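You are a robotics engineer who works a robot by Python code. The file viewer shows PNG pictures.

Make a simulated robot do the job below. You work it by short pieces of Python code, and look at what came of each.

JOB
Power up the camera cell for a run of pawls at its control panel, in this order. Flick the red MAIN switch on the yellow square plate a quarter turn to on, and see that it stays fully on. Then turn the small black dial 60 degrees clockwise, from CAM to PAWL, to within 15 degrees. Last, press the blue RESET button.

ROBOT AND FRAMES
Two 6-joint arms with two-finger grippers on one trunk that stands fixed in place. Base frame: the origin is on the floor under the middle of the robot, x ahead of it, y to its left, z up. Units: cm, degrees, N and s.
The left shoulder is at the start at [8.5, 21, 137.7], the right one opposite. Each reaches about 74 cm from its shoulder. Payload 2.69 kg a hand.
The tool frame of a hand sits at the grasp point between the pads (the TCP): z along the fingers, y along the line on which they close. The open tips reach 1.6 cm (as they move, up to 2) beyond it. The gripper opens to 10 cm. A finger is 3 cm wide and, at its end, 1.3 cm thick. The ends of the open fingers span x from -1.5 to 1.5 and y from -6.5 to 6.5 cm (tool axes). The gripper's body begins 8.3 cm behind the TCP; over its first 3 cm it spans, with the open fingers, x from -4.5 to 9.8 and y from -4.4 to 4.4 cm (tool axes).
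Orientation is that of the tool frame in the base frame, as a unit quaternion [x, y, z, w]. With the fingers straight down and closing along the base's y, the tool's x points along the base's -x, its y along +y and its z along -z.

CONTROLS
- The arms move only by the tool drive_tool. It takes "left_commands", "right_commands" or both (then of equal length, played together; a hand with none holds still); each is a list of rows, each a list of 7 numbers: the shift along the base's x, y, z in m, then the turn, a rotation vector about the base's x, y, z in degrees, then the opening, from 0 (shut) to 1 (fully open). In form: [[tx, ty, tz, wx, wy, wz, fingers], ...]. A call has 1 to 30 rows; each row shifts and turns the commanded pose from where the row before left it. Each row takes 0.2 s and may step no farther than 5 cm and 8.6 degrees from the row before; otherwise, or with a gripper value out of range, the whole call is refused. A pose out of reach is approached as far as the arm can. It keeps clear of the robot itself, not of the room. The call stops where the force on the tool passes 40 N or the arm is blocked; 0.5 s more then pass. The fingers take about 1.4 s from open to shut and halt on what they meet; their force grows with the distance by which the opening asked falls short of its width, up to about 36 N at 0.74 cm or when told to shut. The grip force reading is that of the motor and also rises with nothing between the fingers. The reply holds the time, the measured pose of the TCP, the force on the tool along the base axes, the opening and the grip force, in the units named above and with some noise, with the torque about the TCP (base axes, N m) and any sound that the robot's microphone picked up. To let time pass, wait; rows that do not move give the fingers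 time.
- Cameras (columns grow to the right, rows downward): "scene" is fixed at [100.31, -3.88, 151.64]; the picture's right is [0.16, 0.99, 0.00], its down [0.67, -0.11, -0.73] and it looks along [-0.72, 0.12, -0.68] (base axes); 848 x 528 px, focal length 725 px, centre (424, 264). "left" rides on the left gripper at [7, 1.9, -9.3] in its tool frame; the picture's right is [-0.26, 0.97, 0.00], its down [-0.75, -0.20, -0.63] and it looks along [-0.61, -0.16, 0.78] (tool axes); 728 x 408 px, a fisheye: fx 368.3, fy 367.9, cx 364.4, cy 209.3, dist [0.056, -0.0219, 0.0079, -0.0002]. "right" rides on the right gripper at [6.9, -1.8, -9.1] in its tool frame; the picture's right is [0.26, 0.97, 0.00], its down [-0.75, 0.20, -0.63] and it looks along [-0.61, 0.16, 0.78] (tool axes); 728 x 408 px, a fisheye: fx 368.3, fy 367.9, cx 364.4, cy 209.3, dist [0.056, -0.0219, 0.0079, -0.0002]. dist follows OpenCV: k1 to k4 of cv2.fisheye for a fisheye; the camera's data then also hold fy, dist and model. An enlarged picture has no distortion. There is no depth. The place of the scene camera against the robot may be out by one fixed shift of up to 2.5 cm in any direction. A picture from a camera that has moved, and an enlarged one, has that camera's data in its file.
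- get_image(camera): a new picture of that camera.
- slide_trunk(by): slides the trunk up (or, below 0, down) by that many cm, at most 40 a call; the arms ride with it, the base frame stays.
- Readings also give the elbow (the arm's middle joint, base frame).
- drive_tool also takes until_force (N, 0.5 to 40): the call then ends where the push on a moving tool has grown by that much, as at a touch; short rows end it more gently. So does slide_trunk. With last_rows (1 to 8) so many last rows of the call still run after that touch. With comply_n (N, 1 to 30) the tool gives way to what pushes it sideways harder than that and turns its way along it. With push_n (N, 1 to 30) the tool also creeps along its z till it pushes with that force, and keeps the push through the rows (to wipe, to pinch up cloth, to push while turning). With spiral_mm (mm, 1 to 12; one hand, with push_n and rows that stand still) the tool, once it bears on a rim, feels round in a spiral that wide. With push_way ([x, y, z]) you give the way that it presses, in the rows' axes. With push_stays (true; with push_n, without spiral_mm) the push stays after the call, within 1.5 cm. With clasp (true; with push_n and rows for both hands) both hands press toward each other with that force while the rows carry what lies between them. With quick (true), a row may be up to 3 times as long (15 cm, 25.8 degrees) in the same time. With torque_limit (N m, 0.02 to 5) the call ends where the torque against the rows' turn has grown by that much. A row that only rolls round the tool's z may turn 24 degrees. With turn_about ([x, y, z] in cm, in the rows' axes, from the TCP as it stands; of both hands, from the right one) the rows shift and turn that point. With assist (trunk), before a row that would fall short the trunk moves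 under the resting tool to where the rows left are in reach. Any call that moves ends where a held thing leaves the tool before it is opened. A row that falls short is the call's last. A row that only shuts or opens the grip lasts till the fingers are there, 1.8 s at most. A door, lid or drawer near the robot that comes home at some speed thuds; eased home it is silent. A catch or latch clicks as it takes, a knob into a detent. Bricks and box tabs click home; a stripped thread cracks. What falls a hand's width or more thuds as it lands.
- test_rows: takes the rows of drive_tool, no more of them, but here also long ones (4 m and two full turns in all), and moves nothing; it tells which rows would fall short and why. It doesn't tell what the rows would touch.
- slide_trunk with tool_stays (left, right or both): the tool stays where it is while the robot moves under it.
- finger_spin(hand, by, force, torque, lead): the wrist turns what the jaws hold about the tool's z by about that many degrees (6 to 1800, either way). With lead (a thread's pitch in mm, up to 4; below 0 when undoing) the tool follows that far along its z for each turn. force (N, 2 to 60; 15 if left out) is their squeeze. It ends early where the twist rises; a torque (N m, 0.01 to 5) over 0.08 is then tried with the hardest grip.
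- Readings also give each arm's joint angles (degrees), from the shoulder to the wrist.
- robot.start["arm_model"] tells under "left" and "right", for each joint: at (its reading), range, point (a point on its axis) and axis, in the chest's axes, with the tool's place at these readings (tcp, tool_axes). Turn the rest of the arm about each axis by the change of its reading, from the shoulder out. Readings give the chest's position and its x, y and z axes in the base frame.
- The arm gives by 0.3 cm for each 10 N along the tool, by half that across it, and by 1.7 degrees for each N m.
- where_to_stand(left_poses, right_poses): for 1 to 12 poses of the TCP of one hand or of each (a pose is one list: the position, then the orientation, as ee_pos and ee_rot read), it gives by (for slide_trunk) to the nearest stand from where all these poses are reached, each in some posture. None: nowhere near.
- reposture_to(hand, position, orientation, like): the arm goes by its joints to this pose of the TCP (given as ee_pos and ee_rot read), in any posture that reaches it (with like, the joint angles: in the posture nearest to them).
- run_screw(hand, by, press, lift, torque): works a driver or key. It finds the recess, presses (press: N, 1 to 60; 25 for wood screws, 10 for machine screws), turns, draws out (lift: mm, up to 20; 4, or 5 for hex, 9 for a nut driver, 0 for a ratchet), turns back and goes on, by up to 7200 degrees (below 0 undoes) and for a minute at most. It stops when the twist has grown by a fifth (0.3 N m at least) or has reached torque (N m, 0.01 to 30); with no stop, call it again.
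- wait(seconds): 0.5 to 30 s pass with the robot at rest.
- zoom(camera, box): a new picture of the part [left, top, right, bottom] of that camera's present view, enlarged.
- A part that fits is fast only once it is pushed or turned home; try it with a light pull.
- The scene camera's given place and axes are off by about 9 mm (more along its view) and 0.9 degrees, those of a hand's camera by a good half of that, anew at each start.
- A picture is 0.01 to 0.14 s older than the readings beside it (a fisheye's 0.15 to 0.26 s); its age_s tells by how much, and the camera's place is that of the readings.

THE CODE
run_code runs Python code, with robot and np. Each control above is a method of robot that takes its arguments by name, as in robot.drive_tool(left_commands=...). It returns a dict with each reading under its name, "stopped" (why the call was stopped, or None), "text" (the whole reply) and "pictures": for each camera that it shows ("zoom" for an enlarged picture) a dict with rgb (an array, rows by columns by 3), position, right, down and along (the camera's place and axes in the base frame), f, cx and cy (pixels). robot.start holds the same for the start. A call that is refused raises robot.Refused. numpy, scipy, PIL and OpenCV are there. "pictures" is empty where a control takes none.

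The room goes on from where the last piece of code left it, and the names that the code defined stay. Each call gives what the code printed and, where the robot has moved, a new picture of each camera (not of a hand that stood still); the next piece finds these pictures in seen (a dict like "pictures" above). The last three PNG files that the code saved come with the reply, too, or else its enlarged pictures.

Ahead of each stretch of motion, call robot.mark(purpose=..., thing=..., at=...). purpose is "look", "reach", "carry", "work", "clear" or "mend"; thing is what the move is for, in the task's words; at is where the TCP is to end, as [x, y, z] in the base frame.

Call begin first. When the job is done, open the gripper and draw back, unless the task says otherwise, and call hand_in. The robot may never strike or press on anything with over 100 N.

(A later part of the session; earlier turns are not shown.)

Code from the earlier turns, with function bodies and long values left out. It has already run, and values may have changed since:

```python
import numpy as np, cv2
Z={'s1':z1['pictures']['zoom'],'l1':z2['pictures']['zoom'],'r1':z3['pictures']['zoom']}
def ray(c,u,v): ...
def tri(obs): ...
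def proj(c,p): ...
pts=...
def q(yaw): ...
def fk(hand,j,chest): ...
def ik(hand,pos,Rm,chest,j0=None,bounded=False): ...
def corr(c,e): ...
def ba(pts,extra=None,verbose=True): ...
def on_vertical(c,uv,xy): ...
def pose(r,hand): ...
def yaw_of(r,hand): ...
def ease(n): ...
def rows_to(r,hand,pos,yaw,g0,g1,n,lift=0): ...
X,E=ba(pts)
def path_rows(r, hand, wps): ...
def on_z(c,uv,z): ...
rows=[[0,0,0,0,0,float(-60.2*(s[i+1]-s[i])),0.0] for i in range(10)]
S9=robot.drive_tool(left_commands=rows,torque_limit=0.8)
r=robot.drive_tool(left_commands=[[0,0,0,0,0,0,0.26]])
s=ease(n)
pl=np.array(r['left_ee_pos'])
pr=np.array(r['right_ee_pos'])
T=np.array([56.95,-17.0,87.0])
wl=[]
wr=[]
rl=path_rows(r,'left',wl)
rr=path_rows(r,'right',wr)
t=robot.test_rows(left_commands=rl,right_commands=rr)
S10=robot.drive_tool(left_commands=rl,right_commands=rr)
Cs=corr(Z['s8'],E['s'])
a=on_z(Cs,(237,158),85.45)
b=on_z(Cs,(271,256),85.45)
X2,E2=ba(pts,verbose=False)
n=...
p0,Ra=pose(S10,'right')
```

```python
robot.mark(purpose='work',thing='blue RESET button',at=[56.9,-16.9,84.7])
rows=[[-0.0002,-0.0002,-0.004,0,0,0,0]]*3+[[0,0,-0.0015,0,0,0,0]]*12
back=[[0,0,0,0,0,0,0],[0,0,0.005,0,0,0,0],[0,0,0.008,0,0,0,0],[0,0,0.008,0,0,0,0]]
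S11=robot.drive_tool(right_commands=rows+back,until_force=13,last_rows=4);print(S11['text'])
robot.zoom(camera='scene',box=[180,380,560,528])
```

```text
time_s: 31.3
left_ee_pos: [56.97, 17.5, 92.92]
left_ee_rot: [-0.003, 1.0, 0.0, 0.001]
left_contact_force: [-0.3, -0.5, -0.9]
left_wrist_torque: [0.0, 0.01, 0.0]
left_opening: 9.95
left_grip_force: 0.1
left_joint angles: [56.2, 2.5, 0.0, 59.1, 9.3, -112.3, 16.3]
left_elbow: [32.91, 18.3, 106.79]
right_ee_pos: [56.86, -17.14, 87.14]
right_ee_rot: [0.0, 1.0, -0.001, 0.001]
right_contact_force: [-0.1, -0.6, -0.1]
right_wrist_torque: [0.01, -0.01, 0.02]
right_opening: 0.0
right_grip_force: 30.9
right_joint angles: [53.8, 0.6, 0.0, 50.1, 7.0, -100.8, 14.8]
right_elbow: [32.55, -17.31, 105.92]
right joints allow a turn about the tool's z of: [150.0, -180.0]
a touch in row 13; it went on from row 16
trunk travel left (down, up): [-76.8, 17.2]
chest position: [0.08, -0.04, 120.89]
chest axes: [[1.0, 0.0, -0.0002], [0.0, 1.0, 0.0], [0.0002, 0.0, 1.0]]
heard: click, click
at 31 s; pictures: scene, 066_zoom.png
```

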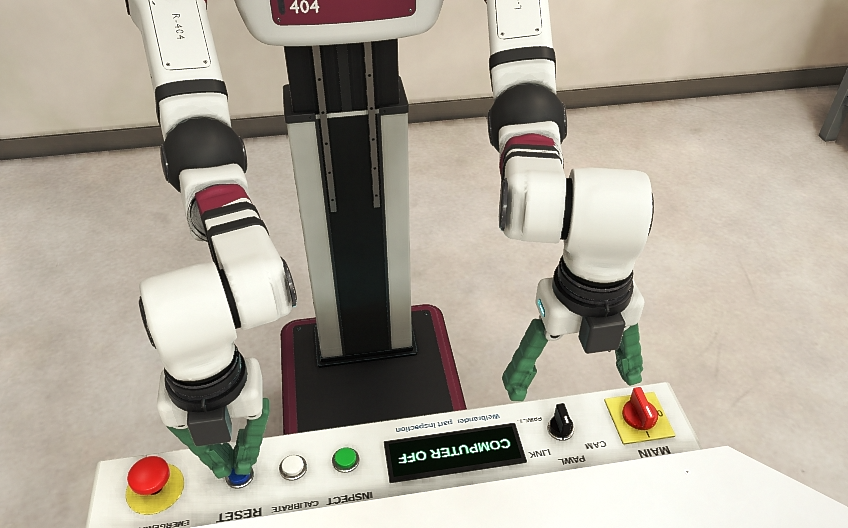

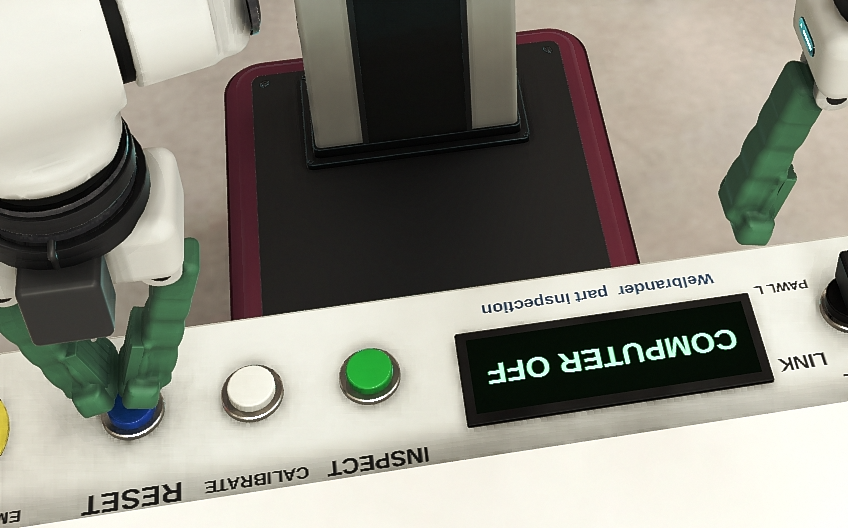

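```python
robot.mark(purpose='clear',thing='blue RESET button',at=[56.9,-17.1,105.0])
n=8;s=ease(n);pr=np.array(S11['right_ee_pos'])
wr=[([pr[0],pr[1],pr[2]+(92.9-pr[2])*s[i+1]],0,float(min(1,s[i+1]*1.2))) for i in range(n)]
r=robot.drive_tool(right_commands=path_rows(S11,'right',wr));print(r['stopped'],r['right_ee_pos'],r['right_opening'])
S12=robot.slide_trunk(by=12);print(S12['text'])
Z['s9']=robot.zoom(camera='scene',box=[510,370,690,482])['pictures']['zoom']
robot.zoom(camera='scene',box=[100,380,540,528])
```

```text
None [56.94, -16.99, 92.87] 9.95
time_s: 35.3
left_ee_pos: [57.09, 17.56, 104.83]
left_ee_rot: [-0.003, 1.0, 0.0, 0.001]
left_contact_force: [-0.6, 0.2, 0.5]
left_wrist_torque: [0.01, -0.03, 0.01]
left_opening: 9.95
left_grip_force: 0.0
left_joint angles: [56.4, 2.5, 0.0, 59.0, 9.4, -112.3, 16.3]
left_elbow: [33.39, 17.95, 118.82]
right_ee_pos: [56.79, -17.02, 104.77]
right_ee_rot: [0.0, 1.0, 0.0, -0.001]
right_contact_force: [-0.3, 0.7, -0.3]
right_wrist_torque: [0.01, 0.03, 0.01]
right_opening: 9.95
right_grip_force: 0.1
right_joint angles: [56.5, 1.8, 0.0, 59.1, 9.0, -112.5, 16.3]
right_elbow: [33.13, -17.59, 118.66]
trunk travel left (down, up): [-88.8, 5.2]
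chest position: [-0.08, 0.04, 132.8]
chest axes: [[1.0, 0.0, -0.0005], [0.0, 1.0, 0.0], [0.0005, 0.0, 1.0]]
at 35 s; pictures: scene, right, left, 070_zoom.png, 071_zoom.png
```

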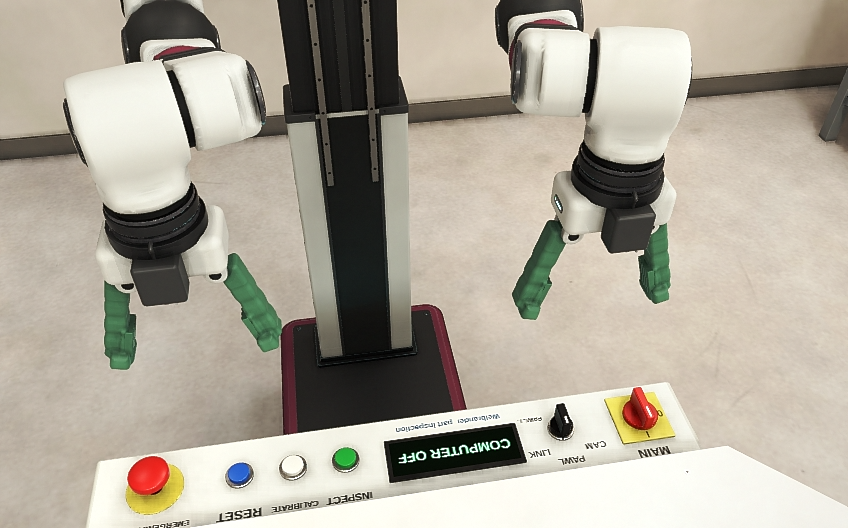

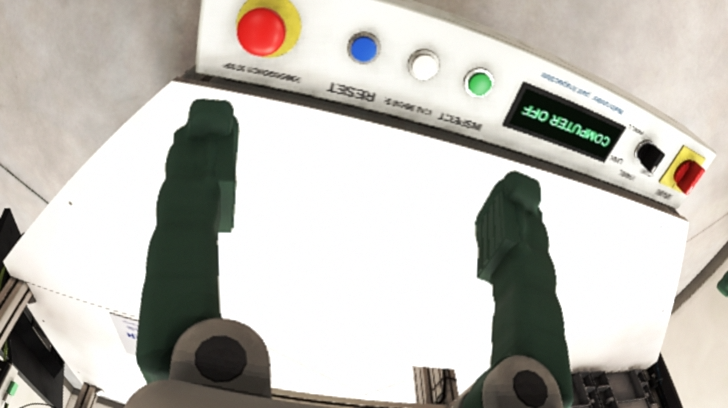

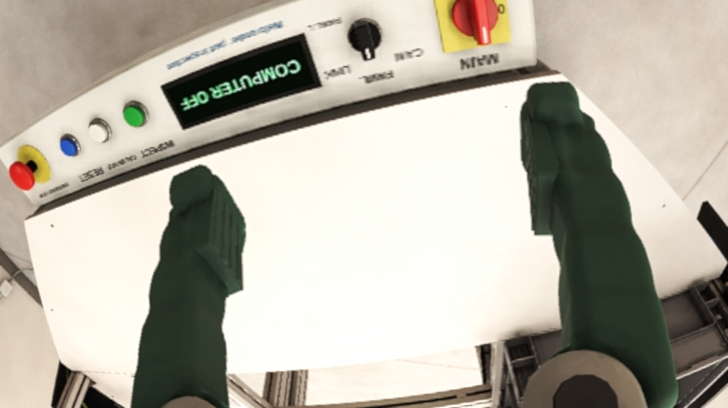

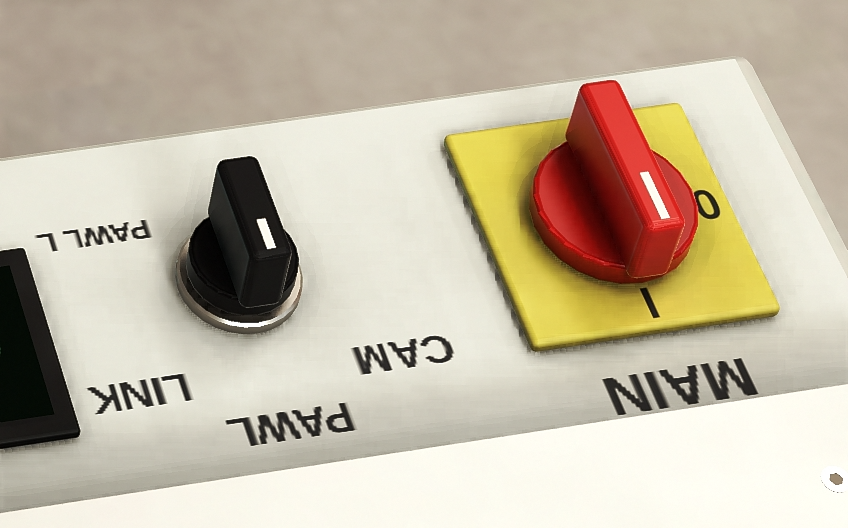

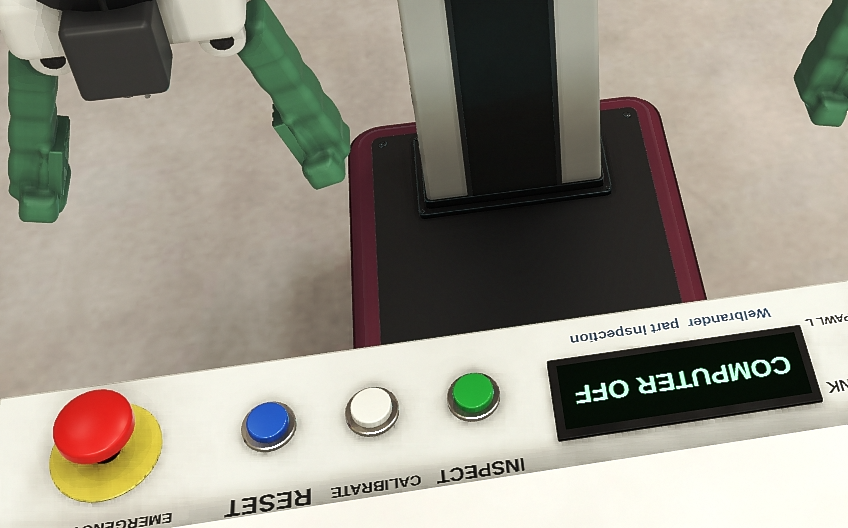

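Request:
hand_in()

```text
Handed in.
```

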